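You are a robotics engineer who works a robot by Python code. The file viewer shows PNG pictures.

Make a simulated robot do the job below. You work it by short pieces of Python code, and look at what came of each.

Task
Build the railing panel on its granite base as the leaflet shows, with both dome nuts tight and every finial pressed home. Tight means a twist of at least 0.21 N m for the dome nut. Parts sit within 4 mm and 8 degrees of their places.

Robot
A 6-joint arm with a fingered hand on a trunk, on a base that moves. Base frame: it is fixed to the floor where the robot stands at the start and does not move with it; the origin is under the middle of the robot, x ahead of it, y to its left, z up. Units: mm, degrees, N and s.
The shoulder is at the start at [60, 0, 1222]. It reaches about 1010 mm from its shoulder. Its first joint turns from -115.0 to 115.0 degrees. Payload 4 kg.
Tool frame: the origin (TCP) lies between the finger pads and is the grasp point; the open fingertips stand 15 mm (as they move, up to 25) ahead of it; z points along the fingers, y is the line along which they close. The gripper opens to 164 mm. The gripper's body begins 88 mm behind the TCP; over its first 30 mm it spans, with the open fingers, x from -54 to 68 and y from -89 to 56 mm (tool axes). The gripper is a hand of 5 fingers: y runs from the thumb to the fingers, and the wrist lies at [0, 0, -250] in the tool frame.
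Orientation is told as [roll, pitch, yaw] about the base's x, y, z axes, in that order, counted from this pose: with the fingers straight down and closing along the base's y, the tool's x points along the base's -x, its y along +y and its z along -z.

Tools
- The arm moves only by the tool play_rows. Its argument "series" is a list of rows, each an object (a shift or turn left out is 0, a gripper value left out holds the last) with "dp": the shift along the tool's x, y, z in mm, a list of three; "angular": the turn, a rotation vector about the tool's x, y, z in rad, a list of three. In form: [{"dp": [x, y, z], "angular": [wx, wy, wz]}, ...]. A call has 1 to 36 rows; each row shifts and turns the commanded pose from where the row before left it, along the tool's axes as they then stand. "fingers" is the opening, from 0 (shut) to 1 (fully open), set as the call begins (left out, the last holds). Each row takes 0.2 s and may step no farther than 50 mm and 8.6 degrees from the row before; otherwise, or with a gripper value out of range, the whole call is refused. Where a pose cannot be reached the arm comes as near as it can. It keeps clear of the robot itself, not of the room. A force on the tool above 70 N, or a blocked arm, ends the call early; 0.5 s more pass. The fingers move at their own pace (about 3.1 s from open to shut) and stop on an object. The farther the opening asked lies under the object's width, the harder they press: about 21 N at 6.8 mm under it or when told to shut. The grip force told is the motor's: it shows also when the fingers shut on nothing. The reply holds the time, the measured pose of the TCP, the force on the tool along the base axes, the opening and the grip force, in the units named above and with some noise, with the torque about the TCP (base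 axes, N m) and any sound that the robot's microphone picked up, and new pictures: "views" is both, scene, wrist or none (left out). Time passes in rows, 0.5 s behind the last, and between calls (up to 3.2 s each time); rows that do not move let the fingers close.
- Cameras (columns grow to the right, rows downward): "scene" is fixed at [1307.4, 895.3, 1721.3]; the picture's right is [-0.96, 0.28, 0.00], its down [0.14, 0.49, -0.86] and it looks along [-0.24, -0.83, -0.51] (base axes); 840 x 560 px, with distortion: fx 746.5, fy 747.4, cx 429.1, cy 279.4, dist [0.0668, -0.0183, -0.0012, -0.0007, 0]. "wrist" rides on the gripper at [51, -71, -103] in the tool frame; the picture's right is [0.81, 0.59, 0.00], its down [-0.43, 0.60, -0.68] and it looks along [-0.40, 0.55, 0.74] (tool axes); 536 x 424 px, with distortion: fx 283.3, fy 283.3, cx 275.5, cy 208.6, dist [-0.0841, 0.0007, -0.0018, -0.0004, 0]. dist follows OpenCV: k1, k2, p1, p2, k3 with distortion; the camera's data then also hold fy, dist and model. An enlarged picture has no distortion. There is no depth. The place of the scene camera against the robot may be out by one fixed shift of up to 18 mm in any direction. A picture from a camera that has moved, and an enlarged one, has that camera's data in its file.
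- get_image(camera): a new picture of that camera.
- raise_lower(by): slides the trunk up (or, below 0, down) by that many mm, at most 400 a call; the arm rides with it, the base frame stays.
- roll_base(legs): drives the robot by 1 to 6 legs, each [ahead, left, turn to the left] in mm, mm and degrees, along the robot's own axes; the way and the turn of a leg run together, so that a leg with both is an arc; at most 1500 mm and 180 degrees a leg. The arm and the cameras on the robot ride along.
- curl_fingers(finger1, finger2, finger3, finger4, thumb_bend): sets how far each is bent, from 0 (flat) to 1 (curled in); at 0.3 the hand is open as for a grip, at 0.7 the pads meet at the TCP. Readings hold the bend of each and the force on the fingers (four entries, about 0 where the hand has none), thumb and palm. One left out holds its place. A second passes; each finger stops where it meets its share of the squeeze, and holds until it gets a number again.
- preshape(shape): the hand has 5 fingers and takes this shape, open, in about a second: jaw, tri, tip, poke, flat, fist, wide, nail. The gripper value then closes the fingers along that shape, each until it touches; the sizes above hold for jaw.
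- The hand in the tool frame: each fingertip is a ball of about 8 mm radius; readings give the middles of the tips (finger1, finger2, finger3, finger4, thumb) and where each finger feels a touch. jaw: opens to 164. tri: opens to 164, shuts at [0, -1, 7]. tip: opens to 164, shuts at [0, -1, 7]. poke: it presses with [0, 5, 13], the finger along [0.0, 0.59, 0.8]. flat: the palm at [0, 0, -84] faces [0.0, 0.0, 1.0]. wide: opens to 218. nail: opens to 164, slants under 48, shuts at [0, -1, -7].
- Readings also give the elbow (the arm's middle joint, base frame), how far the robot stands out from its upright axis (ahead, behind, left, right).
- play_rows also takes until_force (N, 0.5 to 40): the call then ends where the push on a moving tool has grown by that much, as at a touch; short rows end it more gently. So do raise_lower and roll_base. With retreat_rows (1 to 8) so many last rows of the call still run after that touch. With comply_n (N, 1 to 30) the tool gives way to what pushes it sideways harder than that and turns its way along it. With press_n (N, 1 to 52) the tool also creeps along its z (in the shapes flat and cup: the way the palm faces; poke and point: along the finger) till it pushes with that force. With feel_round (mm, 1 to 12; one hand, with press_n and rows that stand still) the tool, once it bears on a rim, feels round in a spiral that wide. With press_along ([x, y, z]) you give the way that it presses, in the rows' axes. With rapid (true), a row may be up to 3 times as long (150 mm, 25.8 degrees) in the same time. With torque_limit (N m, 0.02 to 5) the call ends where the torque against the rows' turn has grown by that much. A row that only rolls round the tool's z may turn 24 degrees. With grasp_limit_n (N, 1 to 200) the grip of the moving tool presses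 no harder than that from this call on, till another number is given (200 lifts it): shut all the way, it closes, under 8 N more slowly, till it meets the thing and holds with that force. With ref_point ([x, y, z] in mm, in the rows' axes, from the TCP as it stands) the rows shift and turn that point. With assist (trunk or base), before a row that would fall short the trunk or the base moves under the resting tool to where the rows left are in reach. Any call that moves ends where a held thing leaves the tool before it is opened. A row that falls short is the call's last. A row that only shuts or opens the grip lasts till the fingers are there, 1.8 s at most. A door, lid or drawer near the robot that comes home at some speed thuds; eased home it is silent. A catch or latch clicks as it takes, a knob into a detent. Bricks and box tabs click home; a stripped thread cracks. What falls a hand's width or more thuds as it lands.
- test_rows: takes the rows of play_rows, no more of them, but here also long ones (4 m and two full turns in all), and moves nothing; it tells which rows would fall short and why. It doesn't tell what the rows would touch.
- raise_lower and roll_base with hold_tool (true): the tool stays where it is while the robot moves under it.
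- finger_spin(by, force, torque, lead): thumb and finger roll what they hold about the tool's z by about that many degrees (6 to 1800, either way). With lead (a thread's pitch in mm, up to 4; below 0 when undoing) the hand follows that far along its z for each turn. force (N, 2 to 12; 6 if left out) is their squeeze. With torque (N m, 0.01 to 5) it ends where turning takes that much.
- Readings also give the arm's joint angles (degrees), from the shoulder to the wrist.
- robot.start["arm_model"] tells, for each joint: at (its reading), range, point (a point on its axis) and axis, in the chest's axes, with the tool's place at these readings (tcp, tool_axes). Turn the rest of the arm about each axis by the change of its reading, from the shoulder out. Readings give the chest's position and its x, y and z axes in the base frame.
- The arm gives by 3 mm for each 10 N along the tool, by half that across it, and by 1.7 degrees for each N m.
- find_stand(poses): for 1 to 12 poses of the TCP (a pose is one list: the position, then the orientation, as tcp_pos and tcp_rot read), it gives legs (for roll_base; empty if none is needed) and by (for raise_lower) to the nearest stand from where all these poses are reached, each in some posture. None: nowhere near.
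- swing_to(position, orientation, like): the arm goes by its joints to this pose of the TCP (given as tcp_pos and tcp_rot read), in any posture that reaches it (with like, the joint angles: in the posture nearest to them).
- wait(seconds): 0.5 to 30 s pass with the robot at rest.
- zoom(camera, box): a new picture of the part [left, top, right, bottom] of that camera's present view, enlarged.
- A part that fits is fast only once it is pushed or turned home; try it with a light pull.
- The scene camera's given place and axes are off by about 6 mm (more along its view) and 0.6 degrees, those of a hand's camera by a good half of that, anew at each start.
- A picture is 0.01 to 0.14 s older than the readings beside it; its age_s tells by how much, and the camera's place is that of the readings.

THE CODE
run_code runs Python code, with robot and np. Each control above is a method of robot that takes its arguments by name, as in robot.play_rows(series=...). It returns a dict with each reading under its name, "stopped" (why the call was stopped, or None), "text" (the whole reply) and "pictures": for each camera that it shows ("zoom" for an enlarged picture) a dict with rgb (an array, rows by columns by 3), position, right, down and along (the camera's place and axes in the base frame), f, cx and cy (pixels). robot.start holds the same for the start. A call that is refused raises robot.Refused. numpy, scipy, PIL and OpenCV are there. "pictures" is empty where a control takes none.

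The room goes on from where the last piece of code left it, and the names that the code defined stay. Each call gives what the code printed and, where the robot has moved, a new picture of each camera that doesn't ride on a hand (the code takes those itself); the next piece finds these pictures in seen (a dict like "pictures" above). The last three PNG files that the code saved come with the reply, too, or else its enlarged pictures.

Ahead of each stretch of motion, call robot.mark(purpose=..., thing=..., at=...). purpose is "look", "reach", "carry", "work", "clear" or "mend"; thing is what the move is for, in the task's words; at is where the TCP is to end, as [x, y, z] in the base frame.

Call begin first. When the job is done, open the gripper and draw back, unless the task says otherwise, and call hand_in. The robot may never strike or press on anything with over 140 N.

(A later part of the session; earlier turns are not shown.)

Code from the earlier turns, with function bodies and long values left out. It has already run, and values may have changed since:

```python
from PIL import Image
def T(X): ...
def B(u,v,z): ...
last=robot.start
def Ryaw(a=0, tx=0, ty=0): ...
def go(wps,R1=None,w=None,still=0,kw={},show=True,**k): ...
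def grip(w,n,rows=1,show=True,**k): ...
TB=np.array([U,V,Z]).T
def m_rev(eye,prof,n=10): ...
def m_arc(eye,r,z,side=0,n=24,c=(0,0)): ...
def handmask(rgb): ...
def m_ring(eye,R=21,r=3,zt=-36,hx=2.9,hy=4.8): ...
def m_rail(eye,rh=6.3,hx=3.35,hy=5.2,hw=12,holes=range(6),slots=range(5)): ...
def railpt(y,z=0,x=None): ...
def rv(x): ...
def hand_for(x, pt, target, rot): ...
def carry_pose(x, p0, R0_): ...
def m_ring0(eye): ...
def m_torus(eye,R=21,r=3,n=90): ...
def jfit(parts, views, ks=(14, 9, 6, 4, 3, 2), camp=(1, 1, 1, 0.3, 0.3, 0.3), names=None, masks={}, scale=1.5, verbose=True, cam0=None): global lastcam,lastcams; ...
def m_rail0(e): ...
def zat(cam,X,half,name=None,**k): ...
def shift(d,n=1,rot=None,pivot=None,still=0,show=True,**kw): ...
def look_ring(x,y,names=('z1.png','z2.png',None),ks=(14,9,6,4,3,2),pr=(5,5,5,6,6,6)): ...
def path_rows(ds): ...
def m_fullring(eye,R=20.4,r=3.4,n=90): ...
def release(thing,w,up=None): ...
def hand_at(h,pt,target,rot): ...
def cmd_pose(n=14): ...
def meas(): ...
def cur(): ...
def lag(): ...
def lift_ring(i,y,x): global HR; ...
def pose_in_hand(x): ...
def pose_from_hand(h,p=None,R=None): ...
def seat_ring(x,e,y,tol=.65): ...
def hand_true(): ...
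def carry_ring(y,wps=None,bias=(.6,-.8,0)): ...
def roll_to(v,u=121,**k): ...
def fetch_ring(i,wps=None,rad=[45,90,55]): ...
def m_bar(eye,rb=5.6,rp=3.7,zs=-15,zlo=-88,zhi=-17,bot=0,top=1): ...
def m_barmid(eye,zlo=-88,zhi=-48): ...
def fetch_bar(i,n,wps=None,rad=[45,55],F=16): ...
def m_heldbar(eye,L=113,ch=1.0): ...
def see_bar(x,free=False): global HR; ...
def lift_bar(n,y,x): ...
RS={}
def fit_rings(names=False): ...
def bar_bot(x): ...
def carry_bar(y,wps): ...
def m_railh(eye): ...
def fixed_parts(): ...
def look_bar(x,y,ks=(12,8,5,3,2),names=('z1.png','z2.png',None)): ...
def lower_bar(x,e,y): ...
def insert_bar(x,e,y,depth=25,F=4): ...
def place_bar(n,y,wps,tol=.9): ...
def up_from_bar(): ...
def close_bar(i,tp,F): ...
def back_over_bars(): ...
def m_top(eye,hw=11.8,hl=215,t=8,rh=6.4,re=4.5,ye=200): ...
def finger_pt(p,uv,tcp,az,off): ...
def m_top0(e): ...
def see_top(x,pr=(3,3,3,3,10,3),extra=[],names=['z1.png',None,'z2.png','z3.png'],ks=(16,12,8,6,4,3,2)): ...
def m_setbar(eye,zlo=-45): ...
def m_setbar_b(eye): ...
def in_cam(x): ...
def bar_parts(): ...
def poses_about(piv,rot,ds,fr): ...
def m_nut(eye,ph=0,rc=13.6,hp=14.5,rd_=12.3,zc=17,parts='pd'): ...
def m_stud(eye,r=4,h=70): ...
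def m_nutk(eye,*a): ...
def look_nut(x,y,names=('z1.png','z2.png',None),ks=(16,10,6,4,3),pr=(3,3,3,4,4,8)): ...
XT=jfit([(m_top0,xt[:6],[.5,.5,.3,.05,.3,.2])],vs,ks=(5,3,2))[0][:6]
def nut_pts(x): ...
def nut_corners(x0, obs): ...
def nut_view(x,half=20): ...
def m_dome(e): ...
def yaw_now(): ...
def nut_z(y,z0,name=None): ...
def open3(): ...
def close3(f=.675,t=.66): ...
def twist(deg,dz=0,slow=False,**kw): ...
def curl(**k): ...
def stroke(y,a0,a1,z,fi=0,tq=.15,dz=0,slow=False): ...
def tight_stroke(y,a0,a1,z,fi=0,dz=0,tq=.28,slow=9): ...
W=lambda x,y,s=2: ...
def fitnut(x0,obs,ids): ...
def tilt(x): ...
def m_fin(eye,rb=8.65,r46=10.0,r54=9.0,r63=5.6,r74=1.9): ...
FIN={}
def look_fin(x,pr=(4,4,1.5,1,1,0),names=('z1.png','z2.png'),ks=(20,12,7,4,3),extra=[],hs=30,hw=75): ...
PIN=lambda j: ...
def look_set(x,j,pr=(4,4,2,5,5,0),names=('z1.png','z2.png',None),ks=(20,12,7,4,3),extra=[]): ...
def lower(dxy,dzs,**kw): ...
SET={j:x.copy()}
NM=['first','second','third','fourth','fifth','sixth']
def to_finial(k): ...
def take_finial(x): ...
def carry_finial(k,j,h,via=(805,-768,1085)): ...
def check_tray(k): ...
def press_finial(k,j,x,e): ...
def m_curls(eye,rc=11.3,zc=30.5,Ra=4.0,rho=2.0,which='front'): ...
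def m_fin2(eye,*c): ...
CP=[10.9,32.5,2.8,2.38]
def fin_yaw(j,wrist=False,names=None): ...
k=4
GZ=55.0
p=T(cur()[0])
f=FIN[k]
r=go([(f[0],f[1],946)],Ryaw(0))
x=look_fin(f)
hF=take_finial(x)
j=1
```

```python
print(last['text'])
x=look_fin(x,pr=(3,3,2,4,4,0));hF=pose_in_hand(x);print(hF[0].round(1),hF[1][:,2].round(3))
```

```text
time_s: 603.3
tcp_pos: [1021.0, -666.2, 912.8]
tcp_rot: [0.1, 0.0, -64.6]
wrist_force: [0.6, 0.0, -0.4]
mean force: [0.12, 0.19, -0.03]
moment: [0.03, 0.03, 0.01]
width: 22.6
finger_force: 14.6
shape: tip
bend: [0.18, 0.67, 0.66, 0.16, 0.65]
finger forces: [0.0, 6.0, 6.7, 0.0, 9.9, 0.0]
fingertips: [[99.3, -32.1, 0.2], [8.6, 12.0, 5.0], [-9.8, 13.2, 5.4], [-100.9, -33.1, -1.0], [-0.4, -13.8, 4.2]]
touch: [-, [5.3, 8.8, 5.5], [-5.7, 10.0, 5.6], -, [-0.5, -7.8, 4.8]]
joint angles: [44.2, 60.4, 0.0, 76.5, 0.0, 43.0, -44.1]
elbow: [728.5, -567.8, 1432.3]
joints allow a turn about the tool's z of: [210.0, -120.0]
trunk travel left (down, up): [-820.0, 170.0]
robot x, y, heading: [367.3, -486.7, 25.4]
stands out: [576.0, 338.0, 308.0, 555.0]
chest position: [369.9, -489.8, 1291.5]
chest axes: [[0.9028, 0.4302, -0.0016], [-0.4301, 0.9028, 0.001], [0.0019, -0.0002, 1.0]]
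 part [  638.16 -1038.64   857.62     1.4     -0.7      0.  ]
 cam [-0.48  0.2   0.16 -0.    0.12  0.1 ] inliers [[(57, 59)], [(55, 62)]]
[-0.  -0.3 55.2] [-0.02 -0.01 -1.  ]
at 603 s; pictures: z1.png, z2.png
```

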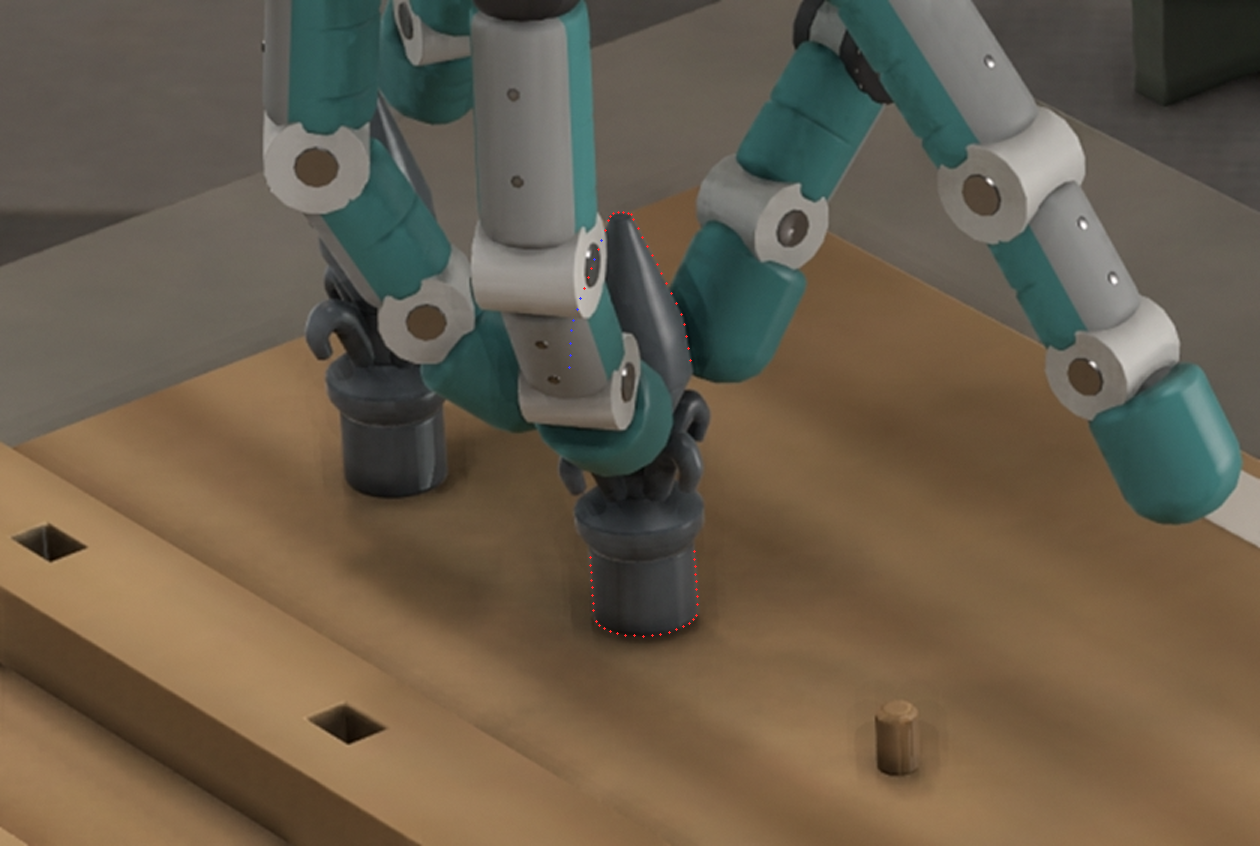

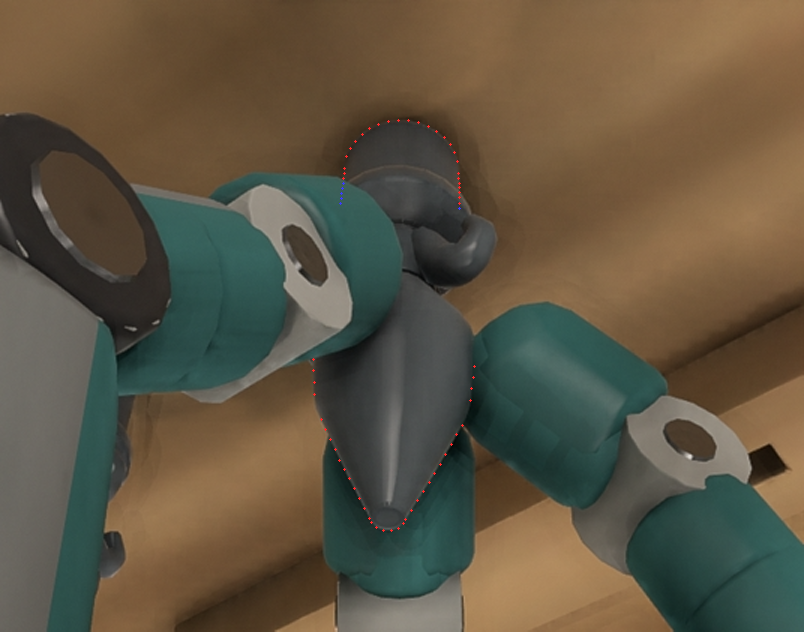

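```python
j=1
x,e=carry_finial(4,j,hF,via=(790,-735,1085))
```

```text
T [ 856.  -499.8 1068.8] rot [0.0, 0.0, -67.9] F [ 0.2 -0.5 -0.7] M [-0.03 -0.02  0.01] w 21.4 gf 14.7 stop None t 608.5
[0.27, 0.67, 0.66, 0.17, 0.65] [0.0, 5.9, 7.5, 0.0, 9.3, 0.1] [-0.12, 0.26, -0.62]
foot - pin top [ 1.03 -0.29  9.24] tilt [1.4 0.2] cam [ 1.1  0.3  0.2 -0.1 -0.1 -0.1] pin [ 856.  -498.  1004.8]
at 609 s; pictures: scene, z1.png, z2.png
```

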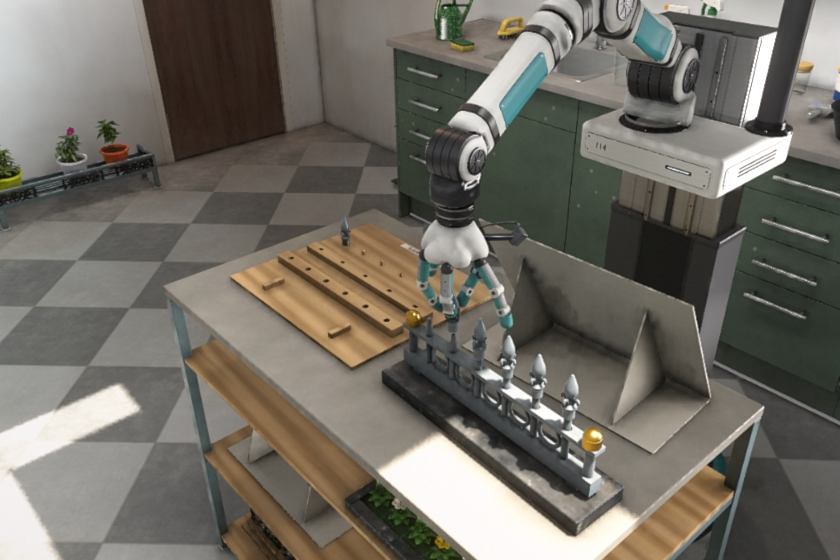

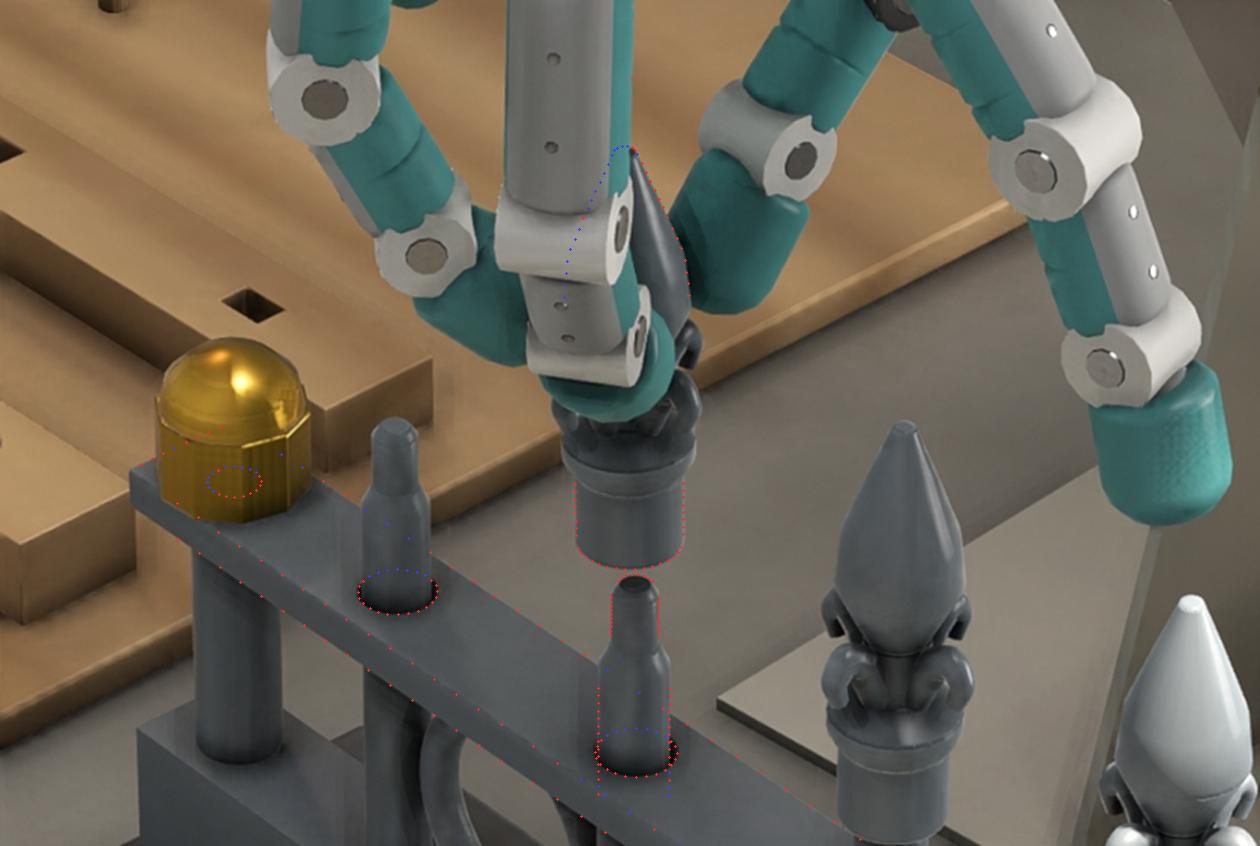

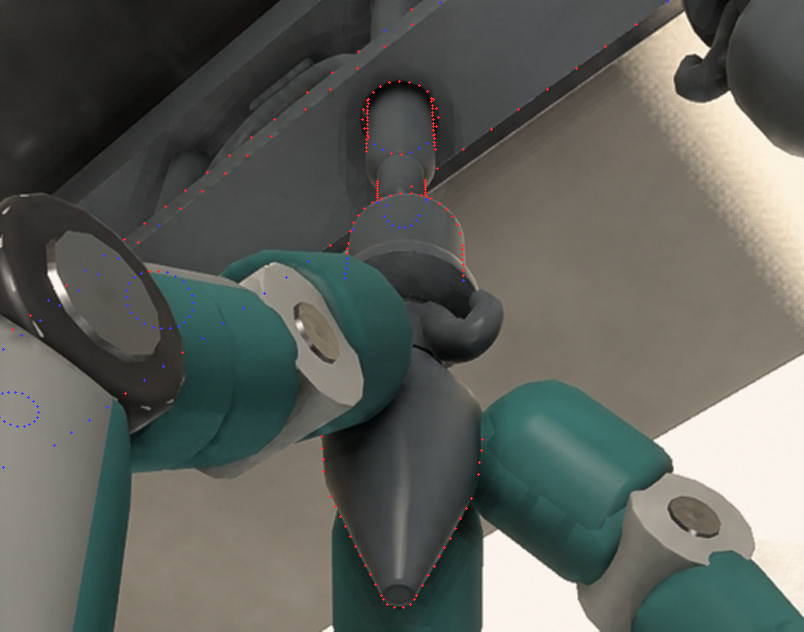

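```python
x,e,ok=press_finial(4,j,x,e);print(ok)
if ok: fin_yaw(j,True)
check_tray(5)
```

```text
T [ 857.3 -496.7 1046.7] rot [0.0, -1.2, -67.9] F [-0.6  0.6  1.9] M [-0.    0.01  0.  ] w 22.2 gf 14.8 stop stopped in row 11: the force on the tool changed by as much as was asked; the commanded pose now lies on the row's line, as far along as the tool got t 611.3
  tips [[8.6, 12.0, 5.0], [-9.8, 13.2, 5.4], [-0.4, -13.8, 4.2]] ff [0.0, 7.1, 8.8, 0.0, 11.7, 0.0] ['touch: [-, [4.8, 9.3, 5.6], [-6.6, 10.5, 4.9], -, [-0.8, -8.4, 5.3]]', 'heard: snap', "stopped in row 11: the force on the tool changed by as much as was asked; the commanded pose now lies on the row's line, as far along as the tool got"]
foot - pin top [ -0.14   0.08 -12.15] tilt [-0.1  0.5] cam [ 0.5 -1.3  0.5  0.2 -0.  -0.2] pin [ 856.7 -497.8 1004.8]
T [ 855.4 -495.3 1049.3] rot [-0.1, -1.2, -67.9] F [ 0.4  0.  -0.9] M [-0.02  0.08 -0.01] w 21.7 gf 15.5 stop None t 612.2
  tips [[8.6, 12.0, 5.0], [-9.8, 13.2, 5.4], [-0.4, -13.8, 4.2]] ff [0.0, 6.4, 8.1, 0.0, 10.1, 0.0] ['touch: [-, [4.4, 9.2, 5.0], [-6.7, 9.5, 5.7], -, [-0.6, -9.3, 4.9]]']
pull -1.64
foot - pin top [-0.1   0.14 -9.49] tilt [-0.4  0.4] cam [-0.1 -2.   1.6  0.2  0.1  0. ] pin [ 856.3 -497.7 1004.8]
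T [ 856.3 -497.5 1047.6] rot [-0.1, -1.2, -67.9] F [-0.3 -0.2  1.4] M [ 0.01  0.05 -0.03] w 21.8 gf 15.1 stop stopped in row 4: the force on the tool changed by as much as was asked; the commanded pose now lies on the row's line, as far along as the tool got t 613.7
  tips [[8.6, 12.0, 5.0], [-9.8, 13.2, 5.4], [-0.4, -13.8, 4.2]] ff [0.1, 6.8, 8.6, 0.1, 11.0, 0.0] ['touch: [-, [4.8, 9.1, 5.6], [-6.9, 10.0, 4.8], -, [-1.0, -8.7, 5.0]]', "stopped in row 4: the force on the tool changed by as much as was asked; the commanded pose now lies on the row's line, as far along as the tool got"]
foot - pin top [ -0.34   0.09 -12.27] tilt [0.3 0.4] cam [ 0.5  0.7 -0.6  0.   0.  -0.2] pin [ 856.7 -498.2 1004.8]
True
1 [ 856.4 -498.6  992.4    0.     0.4    0.9] [np.float64(-11.4), np.float64(0.9), np.float64(0.9)]
 part [  639.55 -1108.44   857.3      0.       0.       0.  ]
 cam [0. 0. 0. 0. 0. 0.] inliers [[(62, 68)]]
at 614 s; pictures: scene, z1.png, z2.png
```

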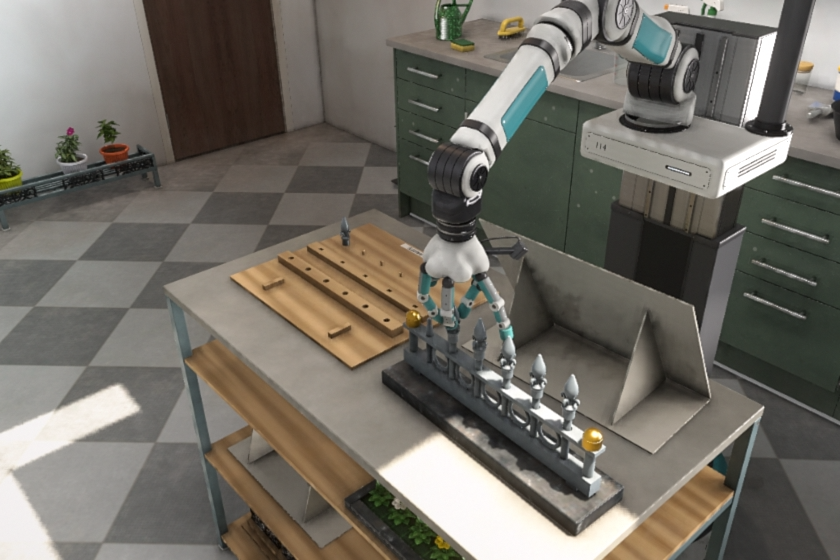

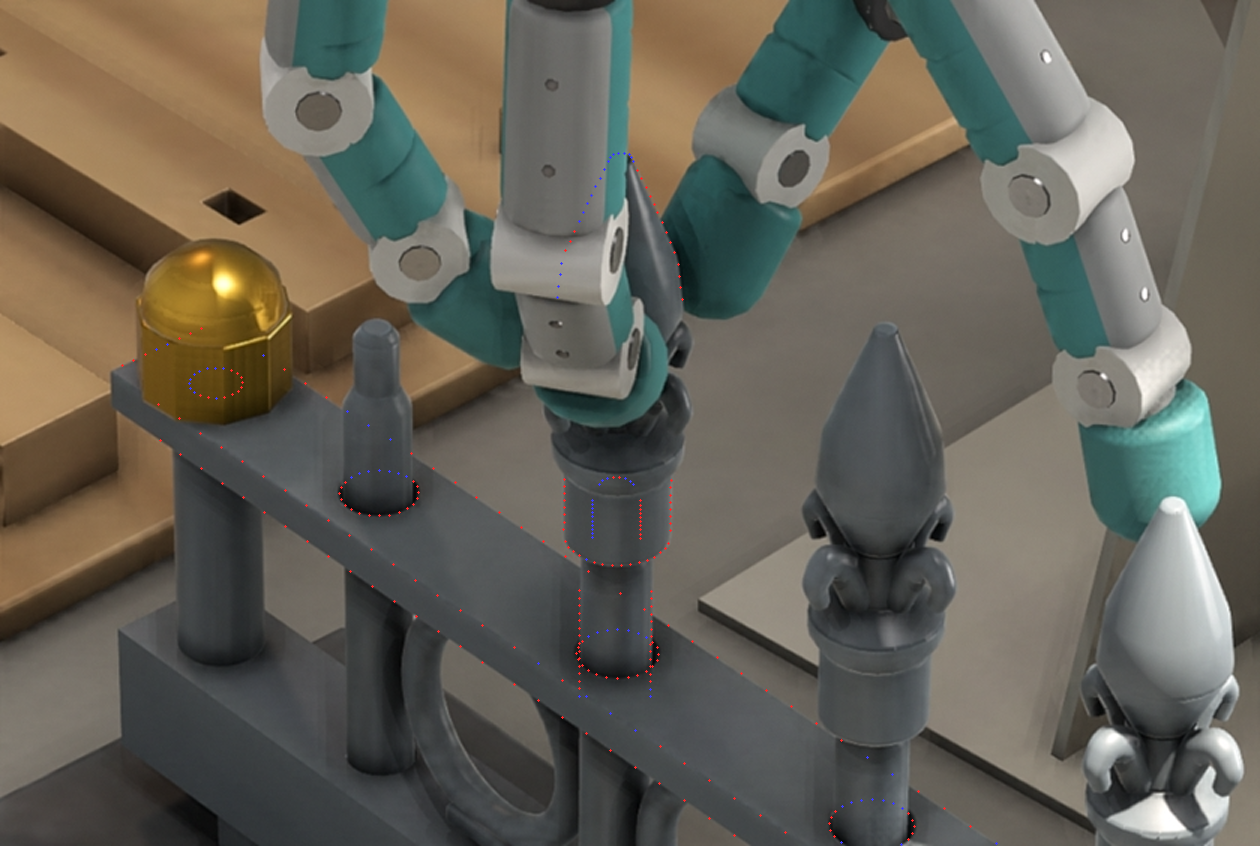

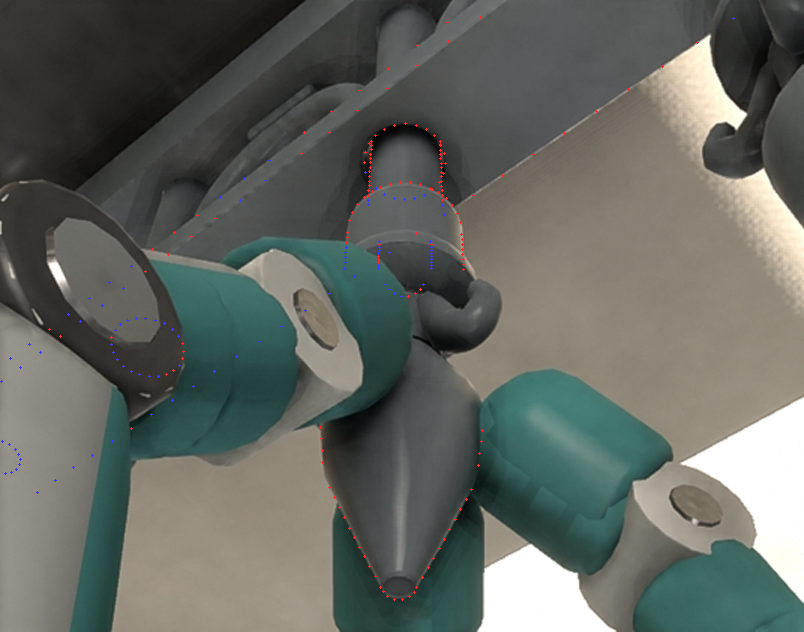

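```python
k=5
r=release(NM[k-1]+' finial',33);print(r['finger forces'],r['bend'])
assert max(r['finger forces'][:5])<1
p=T(cur()[0]);f=FIN[k]
robot.mark(purpose='reach',thing=NM[k]+' finial',at=list(map(float,TB@(f[:3]+[0,0,GZ]))))
r=go([(p[0],p[1],1112),(790,-730,1080),(f[0],f[1],1000),(f[0],f[1],946)],Ryaw(0),rad=[28,90,40],rot_span=(.12,.6))
x=look_fin(f);print('hand by camera',hand_true().round(1))
assert np.linalg.norm(x[:2]-f[:2])<2 and np.linalg.norm(x[:2]-hand_true()[:2])<3.5
def take_finial(x):
    p=T(cur()[0]);d=.6*(x[:2]+[.5,0]-hand_true()[:2])
    if np.linalg.norm(d)<.6: d*=0
    r=go([(p[0]+d[0],p[1]+d[1],857.4+GZ)],w=28)
    r=grip(0,15);print(r['bend'],r['finger forces'],r['touch'])
    assert min(r['finger forces'][i] for i in(1,2,4))>3
    x=look_fin(x,pr=(3,3,2,4,4,0),names=None);h=pose_in_hand(x);print(h[0].round(1),h[1][:,2].round(3))
    assert abs(tilt(x)).max()<4 and 52<h[0][2]<58
    return h
hF=take_finial(x);j=0
x,e=carry_finial(5,j,hF,via=(790,-735,1085))
```

```text
T [ 857.2 -496.6 1046.8] rot [-0.1, -1.2, -67.9] F [ 0.3 -0.6 -0.1] M [ 0.02 -0.03  0.01] w 33.7 gf 0.1 stop None t 615.2
[0.0, 0.0, 0.0, 0.1, 0.0, 0.0] [0.12, 0.63, 0.63, 0.11, 0.62]
T [  639.3 -1107.5   946.7] rot [0.0, 0.1, -64.8] F [1. 1. 0.] M [ 0.04 -0.06 -0.01] w 33.1 gf 0.2 stop None t 620.4
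 part [  639.38 -1108.59   857.15    -0.05     0.12     0.  ]
 cam [-0.14  0.9   0.11  0.03  0.03  0.02] inliers [[(50, 52)], [(58, 63)]]
hand by camera [  639.9 -1108.1   947.3]
T [  639.9 -1106.9   911.1] rot [0.0, 0.1, -64.8] F [-0.   0.2 -1.2] M [-0.01  0.02 -0.01] w 29.1 gf 0.1 stop None t 621.5
T [  640.  -1107.1   911.1] rot [0.0, 0.1, -64.8] F [ 0.9 -0.9 -0.6] M [ 0.01 -0.    0.01] w 25.4 gf 14.9 stop None t 622.4
[0.16, 0.68, 0.67, 0.17, 0.64] [0.1, 5.0, 5.9, 0.0, 8.6, 0.0] [None, [5.3, 7.9, 5.0], [-5.6, 7.7, 4.0], None, [-0.2, -10.1, 3.5]]
 part [  638.63 -1108.34   857.19     0.02    -0.41     0.  ]
 cam [-0.55  0.95  0.    0.06  0.09  0.07] inliers [[(59, 64)], [(60, 63)]]
[-1.4 -1.3 53.9] [ 0.   -0.01 -1.  ]
T [ 853.4 -559.6 1067.7] rot [0.0, -0.2, -68.1] F [ 0.7  0.5 -2. ] M [-0.   -0.01 -0.02] w 25.3 gf 15.1 stop None t 627.8
[0.28, 0.68, 0.68, 0.27, 0.64] [0.0, 5.6, 6.0, 0.1, 8.1, 0.1] [0.03, 0.04, -0.8]
foot - pin top [-0.96  1.25  8.13] tilt [-0.2 -0.2] cam [ 0.6 -1.1  1.1 -0.1  0.  -0.1] pin [ 853.8 -560.1 1004.8]
at 628 s; pictures: scene, z1.png, z2.png
```

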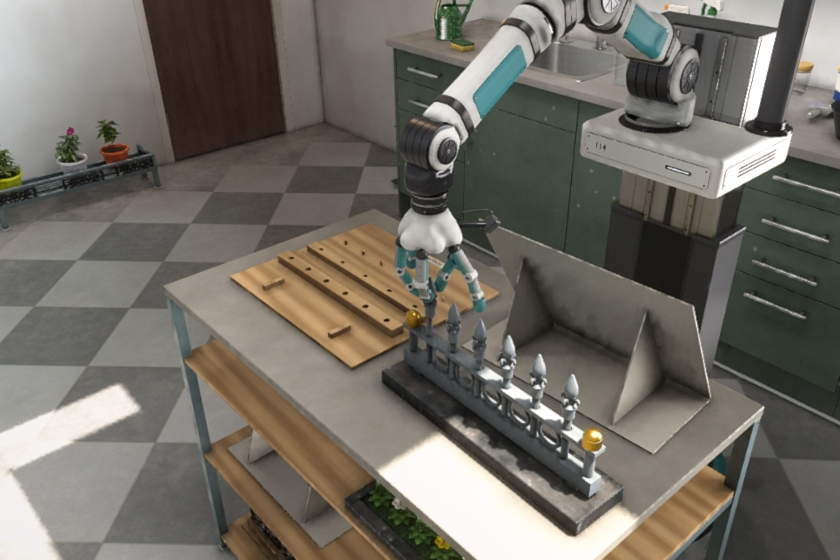

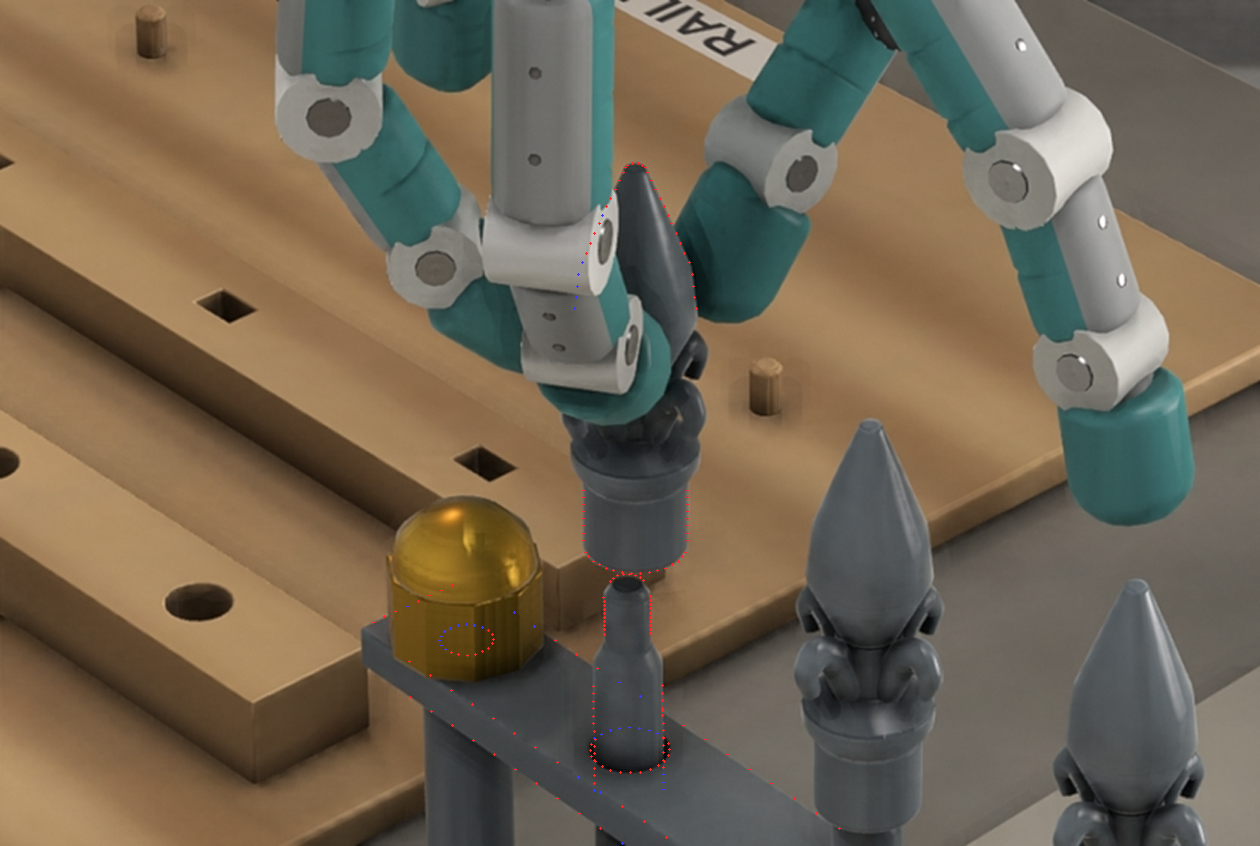

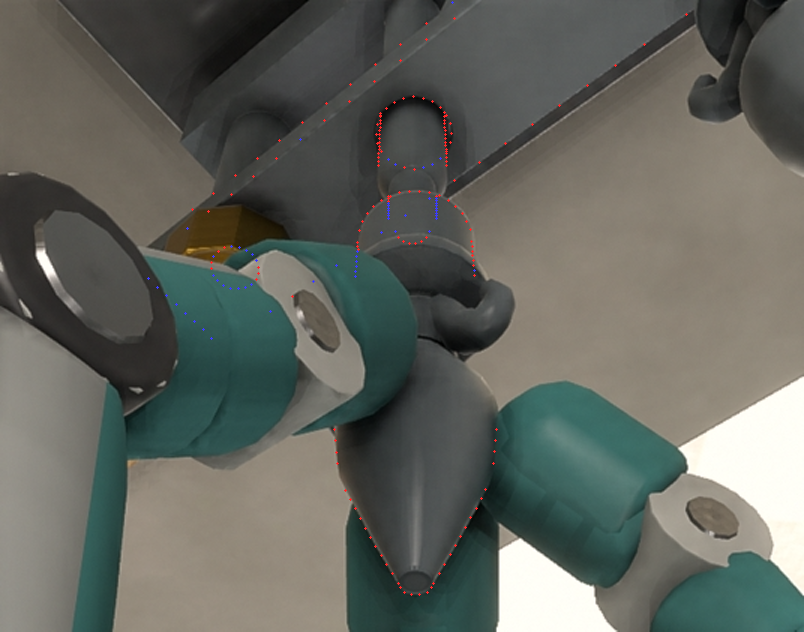

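```python
x,e,ok=press_finial(5,j,x,e);print(ok)
if ok: fin_yaw(j,True)
```

```text
T [ 856.9 -560.9 1046.8] rot [0.2, -0.2, -68.1] F [-0.3  0.   3. ] M [ 0.02  0.06 -0.03] w 25.1 gf 15.2 stop stopped in row 10: the force on the tool changed by as much as was asked; the commanded pose now lies on the row's line, as far along as the tool got t 630.4
  tips [[9.0, 12.2, 4.2], [-9.2, 12.5, 4.2], [0.6, -15.4, 3.1]] ff [0.0, 5.8, 6.9, 0.1, 9.0, 0.1] ['touch: [-, [5.4, 7.9, 5.3], [-5.7, 7.5, 5.8], -, [-0.6, -11.3, 5.3]]', 'heard: snap', "stopped in row 10: the force on the tool changed by as much as was asked; the commanded pose now lies on the row's line, as far along as the tool got"]
foot - pin top [ -0.45  -0.2  -12.32] tilt [0.1 0.5] cam [ 0.4 -0.2  0.3  0.1 -0.1 -0.2] pin [ 854.8 -560.2 1004.8]
T [ 854.6 -561.4 1051.6] rot [0.2, -0.2, -68.1] F [ 0.6  0.1 -1.9] M [ 0.    0.01 -0.03] w 24.9 gf 14.7 stop None t 631.3
  tips [[9.0, 12.2, 4.2], [-9.2, 12.5, 4.2], [0.6, -15.4, 3.1]] ff [0.0, 5.0, 6.2, 0.0, 7.9, 0.0] ['touch: [-, [5.1, 8.1, 5.4], [-6.1, 7.8, 5.3], -, [-0.7, -10.4, 4.6]]']
pull -1.45
foot - pin top [-0.27  0.05 -8.95] tilt [ 0.1 -0.2] cam [ 0.5  0.4  0.8  0.1  0.  -0. ] pin [ 853.6 -560.6 1004.8]
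T [ 856.6 -562.  1046.5] rot [0.2, -0.3, -68.1] F [-0.4  1.1  2.3] M [-0.01  0.03 -0.02] w 25.5 gf 15.6 stop stopped in row 4: the force on the tool changed by as much as was asked; the commanded pose now lies on the row's line, as far along as the tool got t 633.0
  tips [[9.0, 12.2, 4.2], [-8.9, 13.2, 4.3], [0.6, -15.4, 3.1]] ff [0.1, 5.9, 7.2, 0.0, 9.2, 0.0] ['touch: [-, [5.2, 7.3, 4.4], [-4.7, 8.0, 5.2], -, [-0.2, -11.0, 3.6]]', "stopped in row 4: the force on the tool changed by as much as was asked; the commanded pose now lies on the row's line, as far along as the tool got"]
foot - pin top [ -0.58  -0.03 -12.15] tilt [0.  0.5] cam [ 0.  -0.4  0.2  0.  -0.  -0.1] pin [ 854.8 -560.2 1004.8]
True
0 [ 854.6 -559.9  992.9    0.     0.4    2. ] [np.float64(-8.3), np.float64(2.0), np.float64(2.0)]
at 633 s; pictures: scene, z1.png, z2.png
```

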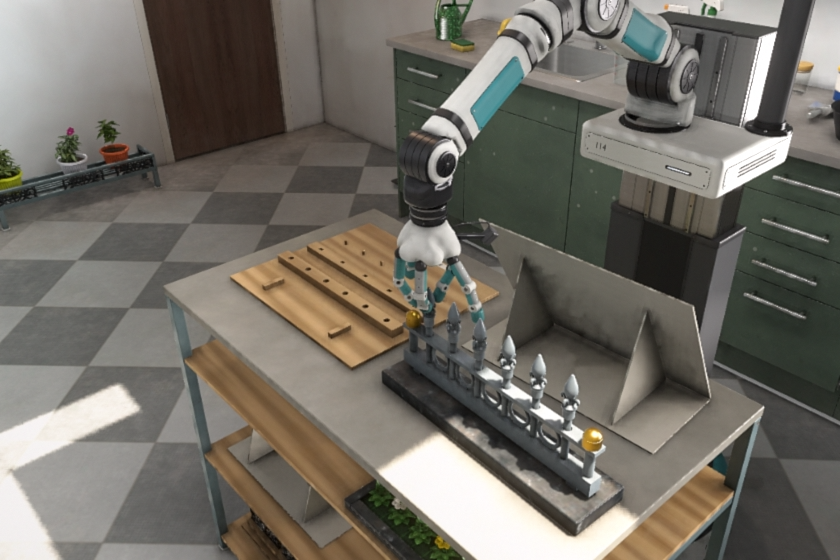

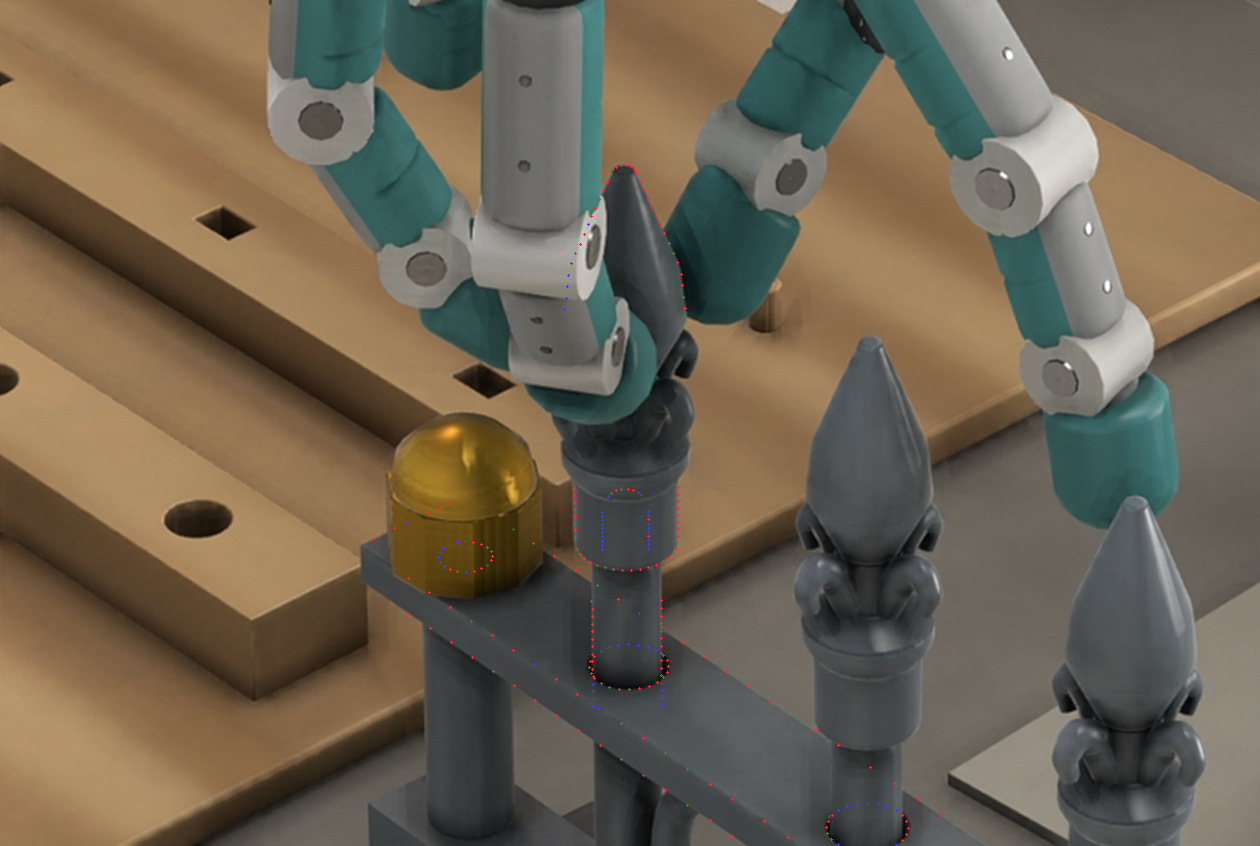

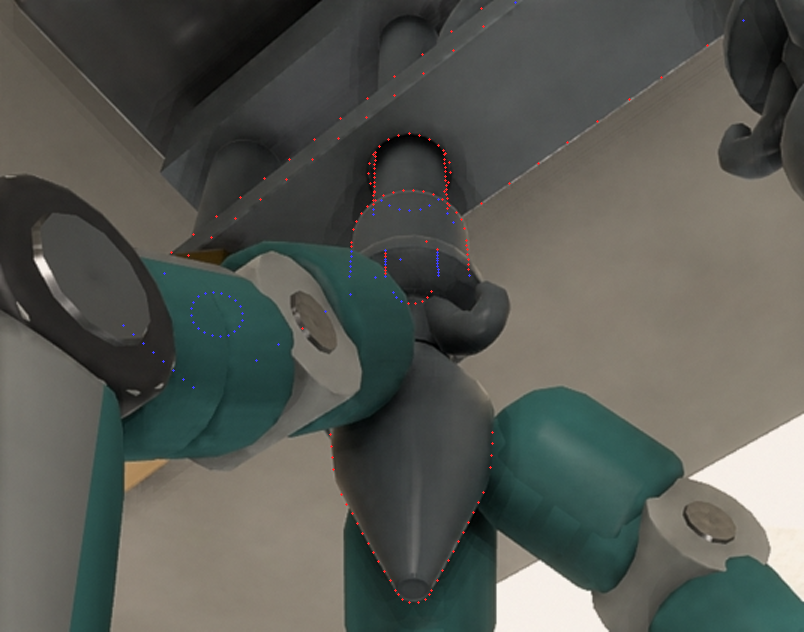

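```python
robot.mark(purpose='clear',thing='sixth finial',at=list(map(float,B(690,-800,1220))))
r=grip(38,200);print(r['finger forces'])
assert max(r['finger forces'][:5])<1
p=T(cur()[0])
r=go([(p[0],p[1],1150),(690,-800,1220)],rad=50,w=70)
a=zat('scene',TB@railpt(0,50),100,'z1.png',scale=1.6)
a=zat('scene',TB@railpt(-110,65),50,'z2.png',scale=1.5)
a=zat('scene',TB@railpt(110,65),62,'z3.png',scale=1.5)
```

```text
T [ 855.6 -560.6 1045.2] rot [0.2, -0.2, -68.1] F [-0.4 -0.3  0. ] M [-0.02 -0.01 -0.01] w 37.5 gf 0.0 stop None t 634.5
[0.0, 0.0, 0.0, 0.0, 0.0, 0.2]
T [ 690.  -800.2 1219.9] rot [-0.2, 0.1, -68.1] F [ 0.3 -0.3  0.3] M [ 0.01 -0.    0.03] w 70.2 gf 0.1 stop None t 637.9
at 638 s; pictures: scene, z1.png, z2.png, z3.png
```

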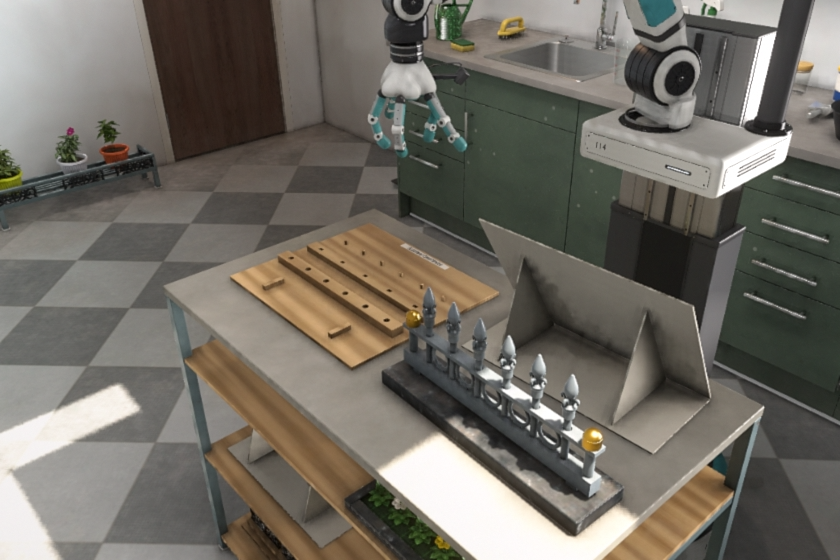

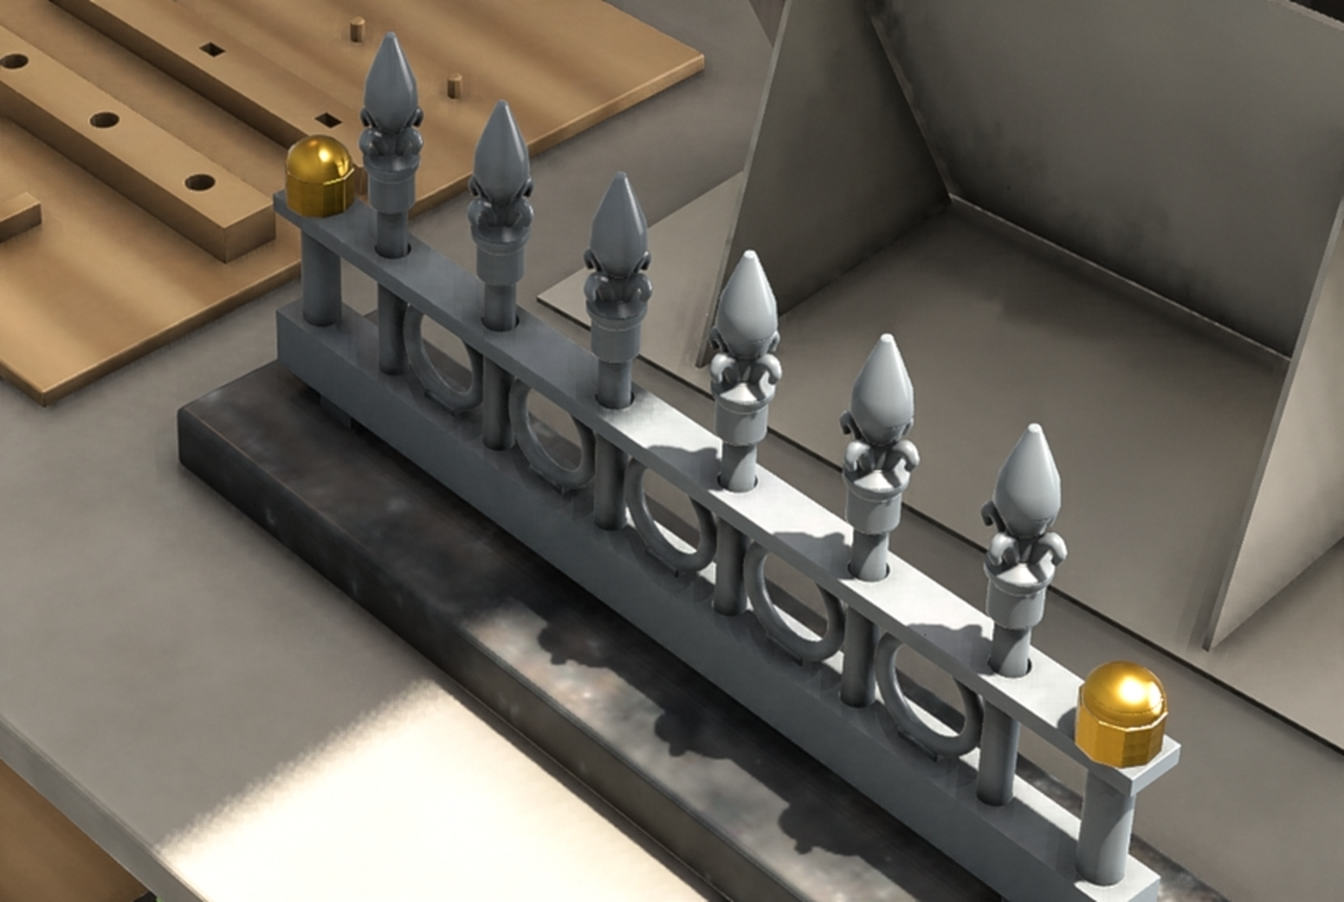

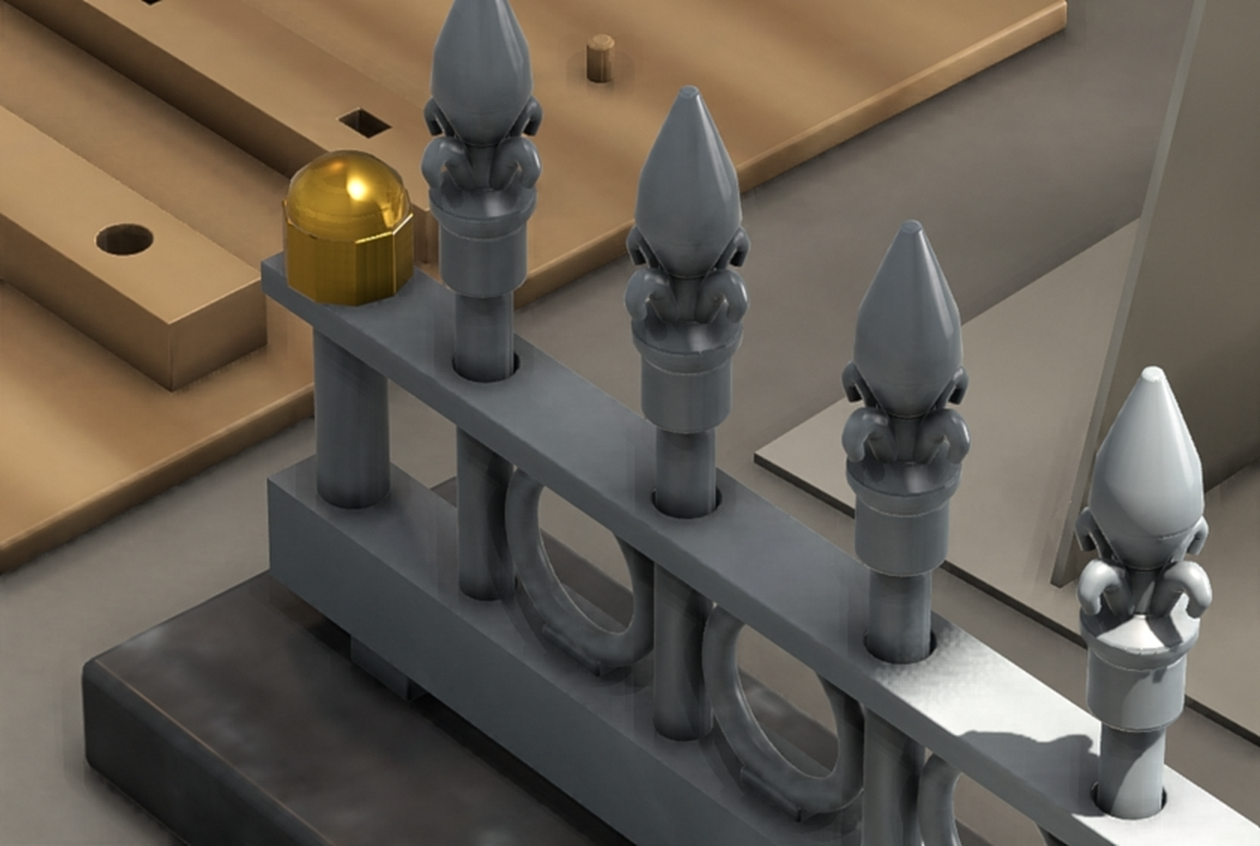

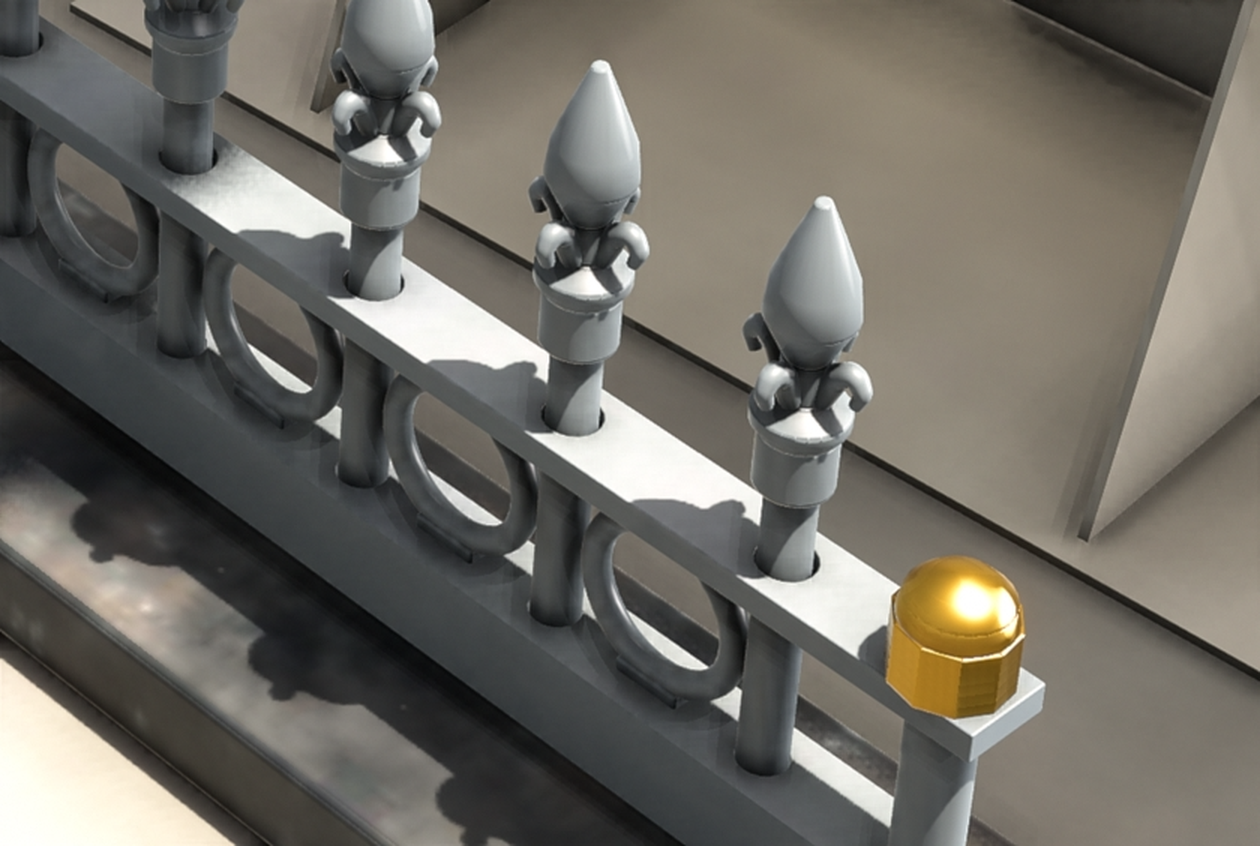

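```python
for jj in range(6):
    c=railpt(-155+62*jj,78.6);a=zat('scene',TB@(c+[0,0,37]),28)
    o=jfit([(m_fin2,list(c)+[0,0,0]+CP,[.7,.7,2,1.5,1.5,10])],[(a,'S')],ks=(12,7,4,3),verbose=False)[0]
    print('finial',jj,'off',(o[:3]-c).round(1),'rot',o[3:6].round(1))
print('nuts over seat',round(nut_z(-200,.2),2),round(nut_z(200,.2),2))
a=zat('scene',TB@railpt(0,40),100)
o=jfit([(m_top0,XT,[1,1,1,.5,.5,.5])],[(a,'S')],ks=(5,3),verbose=False)[0];print('top rail moved',(o-np.array(XT)).round(2))
for jj in range(5):
    a=zat('scene',TB@RS[jj][:3],30)
    o=jfit([(lambda e:m_fullring(e,n=40),RS[jj][:6],[1,1,1,2,2,3])],[(a,'S')],ks=(6,4,3),verbose=False)[0];print('ring',jj,(o-RS[jj][:6]).round(1),np.round(RS[jj][:6],1))
s0=robot.start['pictures']['scene']['rgb'];s1=robot.get_image(camera='scene')['pictures']['scene']['rgb']
Image.fromarray(np.vstack([np.asarray(s0),np.asarray(s1)]).astype(np.uint8)).save('cmp.png')
```

```text
finial 0 off [ 0.4 -0.  -0.2] rot [ 0.3 -0.   2.2]
finial 1 off [ 0.3 -0.2 -0.3] rot [ 0.1 -0.1  1.1]
finial 2 off [ 0.2 -0.3 -0.1] rot [ 0.  -0.1  0.3]
finial 3 off [0.1 0.6 0. ] rot [ 0.4 -0.1 -0.6]
finial 4 off [-0.1  0.3 -0.2] rot [ 0.3 -0.1  1.1]
finial 5 off [0.1 0.1 0.1] rot [ 0.3 -0.   1.5]
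nuts over seat 0.38 0.45
top rail moved [ 0.01 -0.01  0.22  0.06  0.02  0.02]
ring 0 [ 0.2  0.  -0.1  0.  -0.4  0.3] [ 854.3 -528.8  938.3    0.     0.1   -2.2]
ring 1 [ 0.2 -0.1 -0.  -0.  -0.9  0. ] [ 856.6 -467.1  938.3    0.     0.4   -2.3]
ring 2 [0.2 0.  0.1 0.1 0.1 0.1] [ 858.2 -404.9  938.2    0.    -0.3   -3.9]
ring 3 [ 0.1 -0.   0.1  0.  -0.5 -0.3] [ 860.3 -343.1  938.3    0.    -0.3   -2.2]
ring 4 [ 0.2  0.1  0.2 -1.  -0.8 -0.4] [ 862.  -280.9  938.1    0.    -0.3   -2. ]
at 638 s; pictures: cmp.png
```

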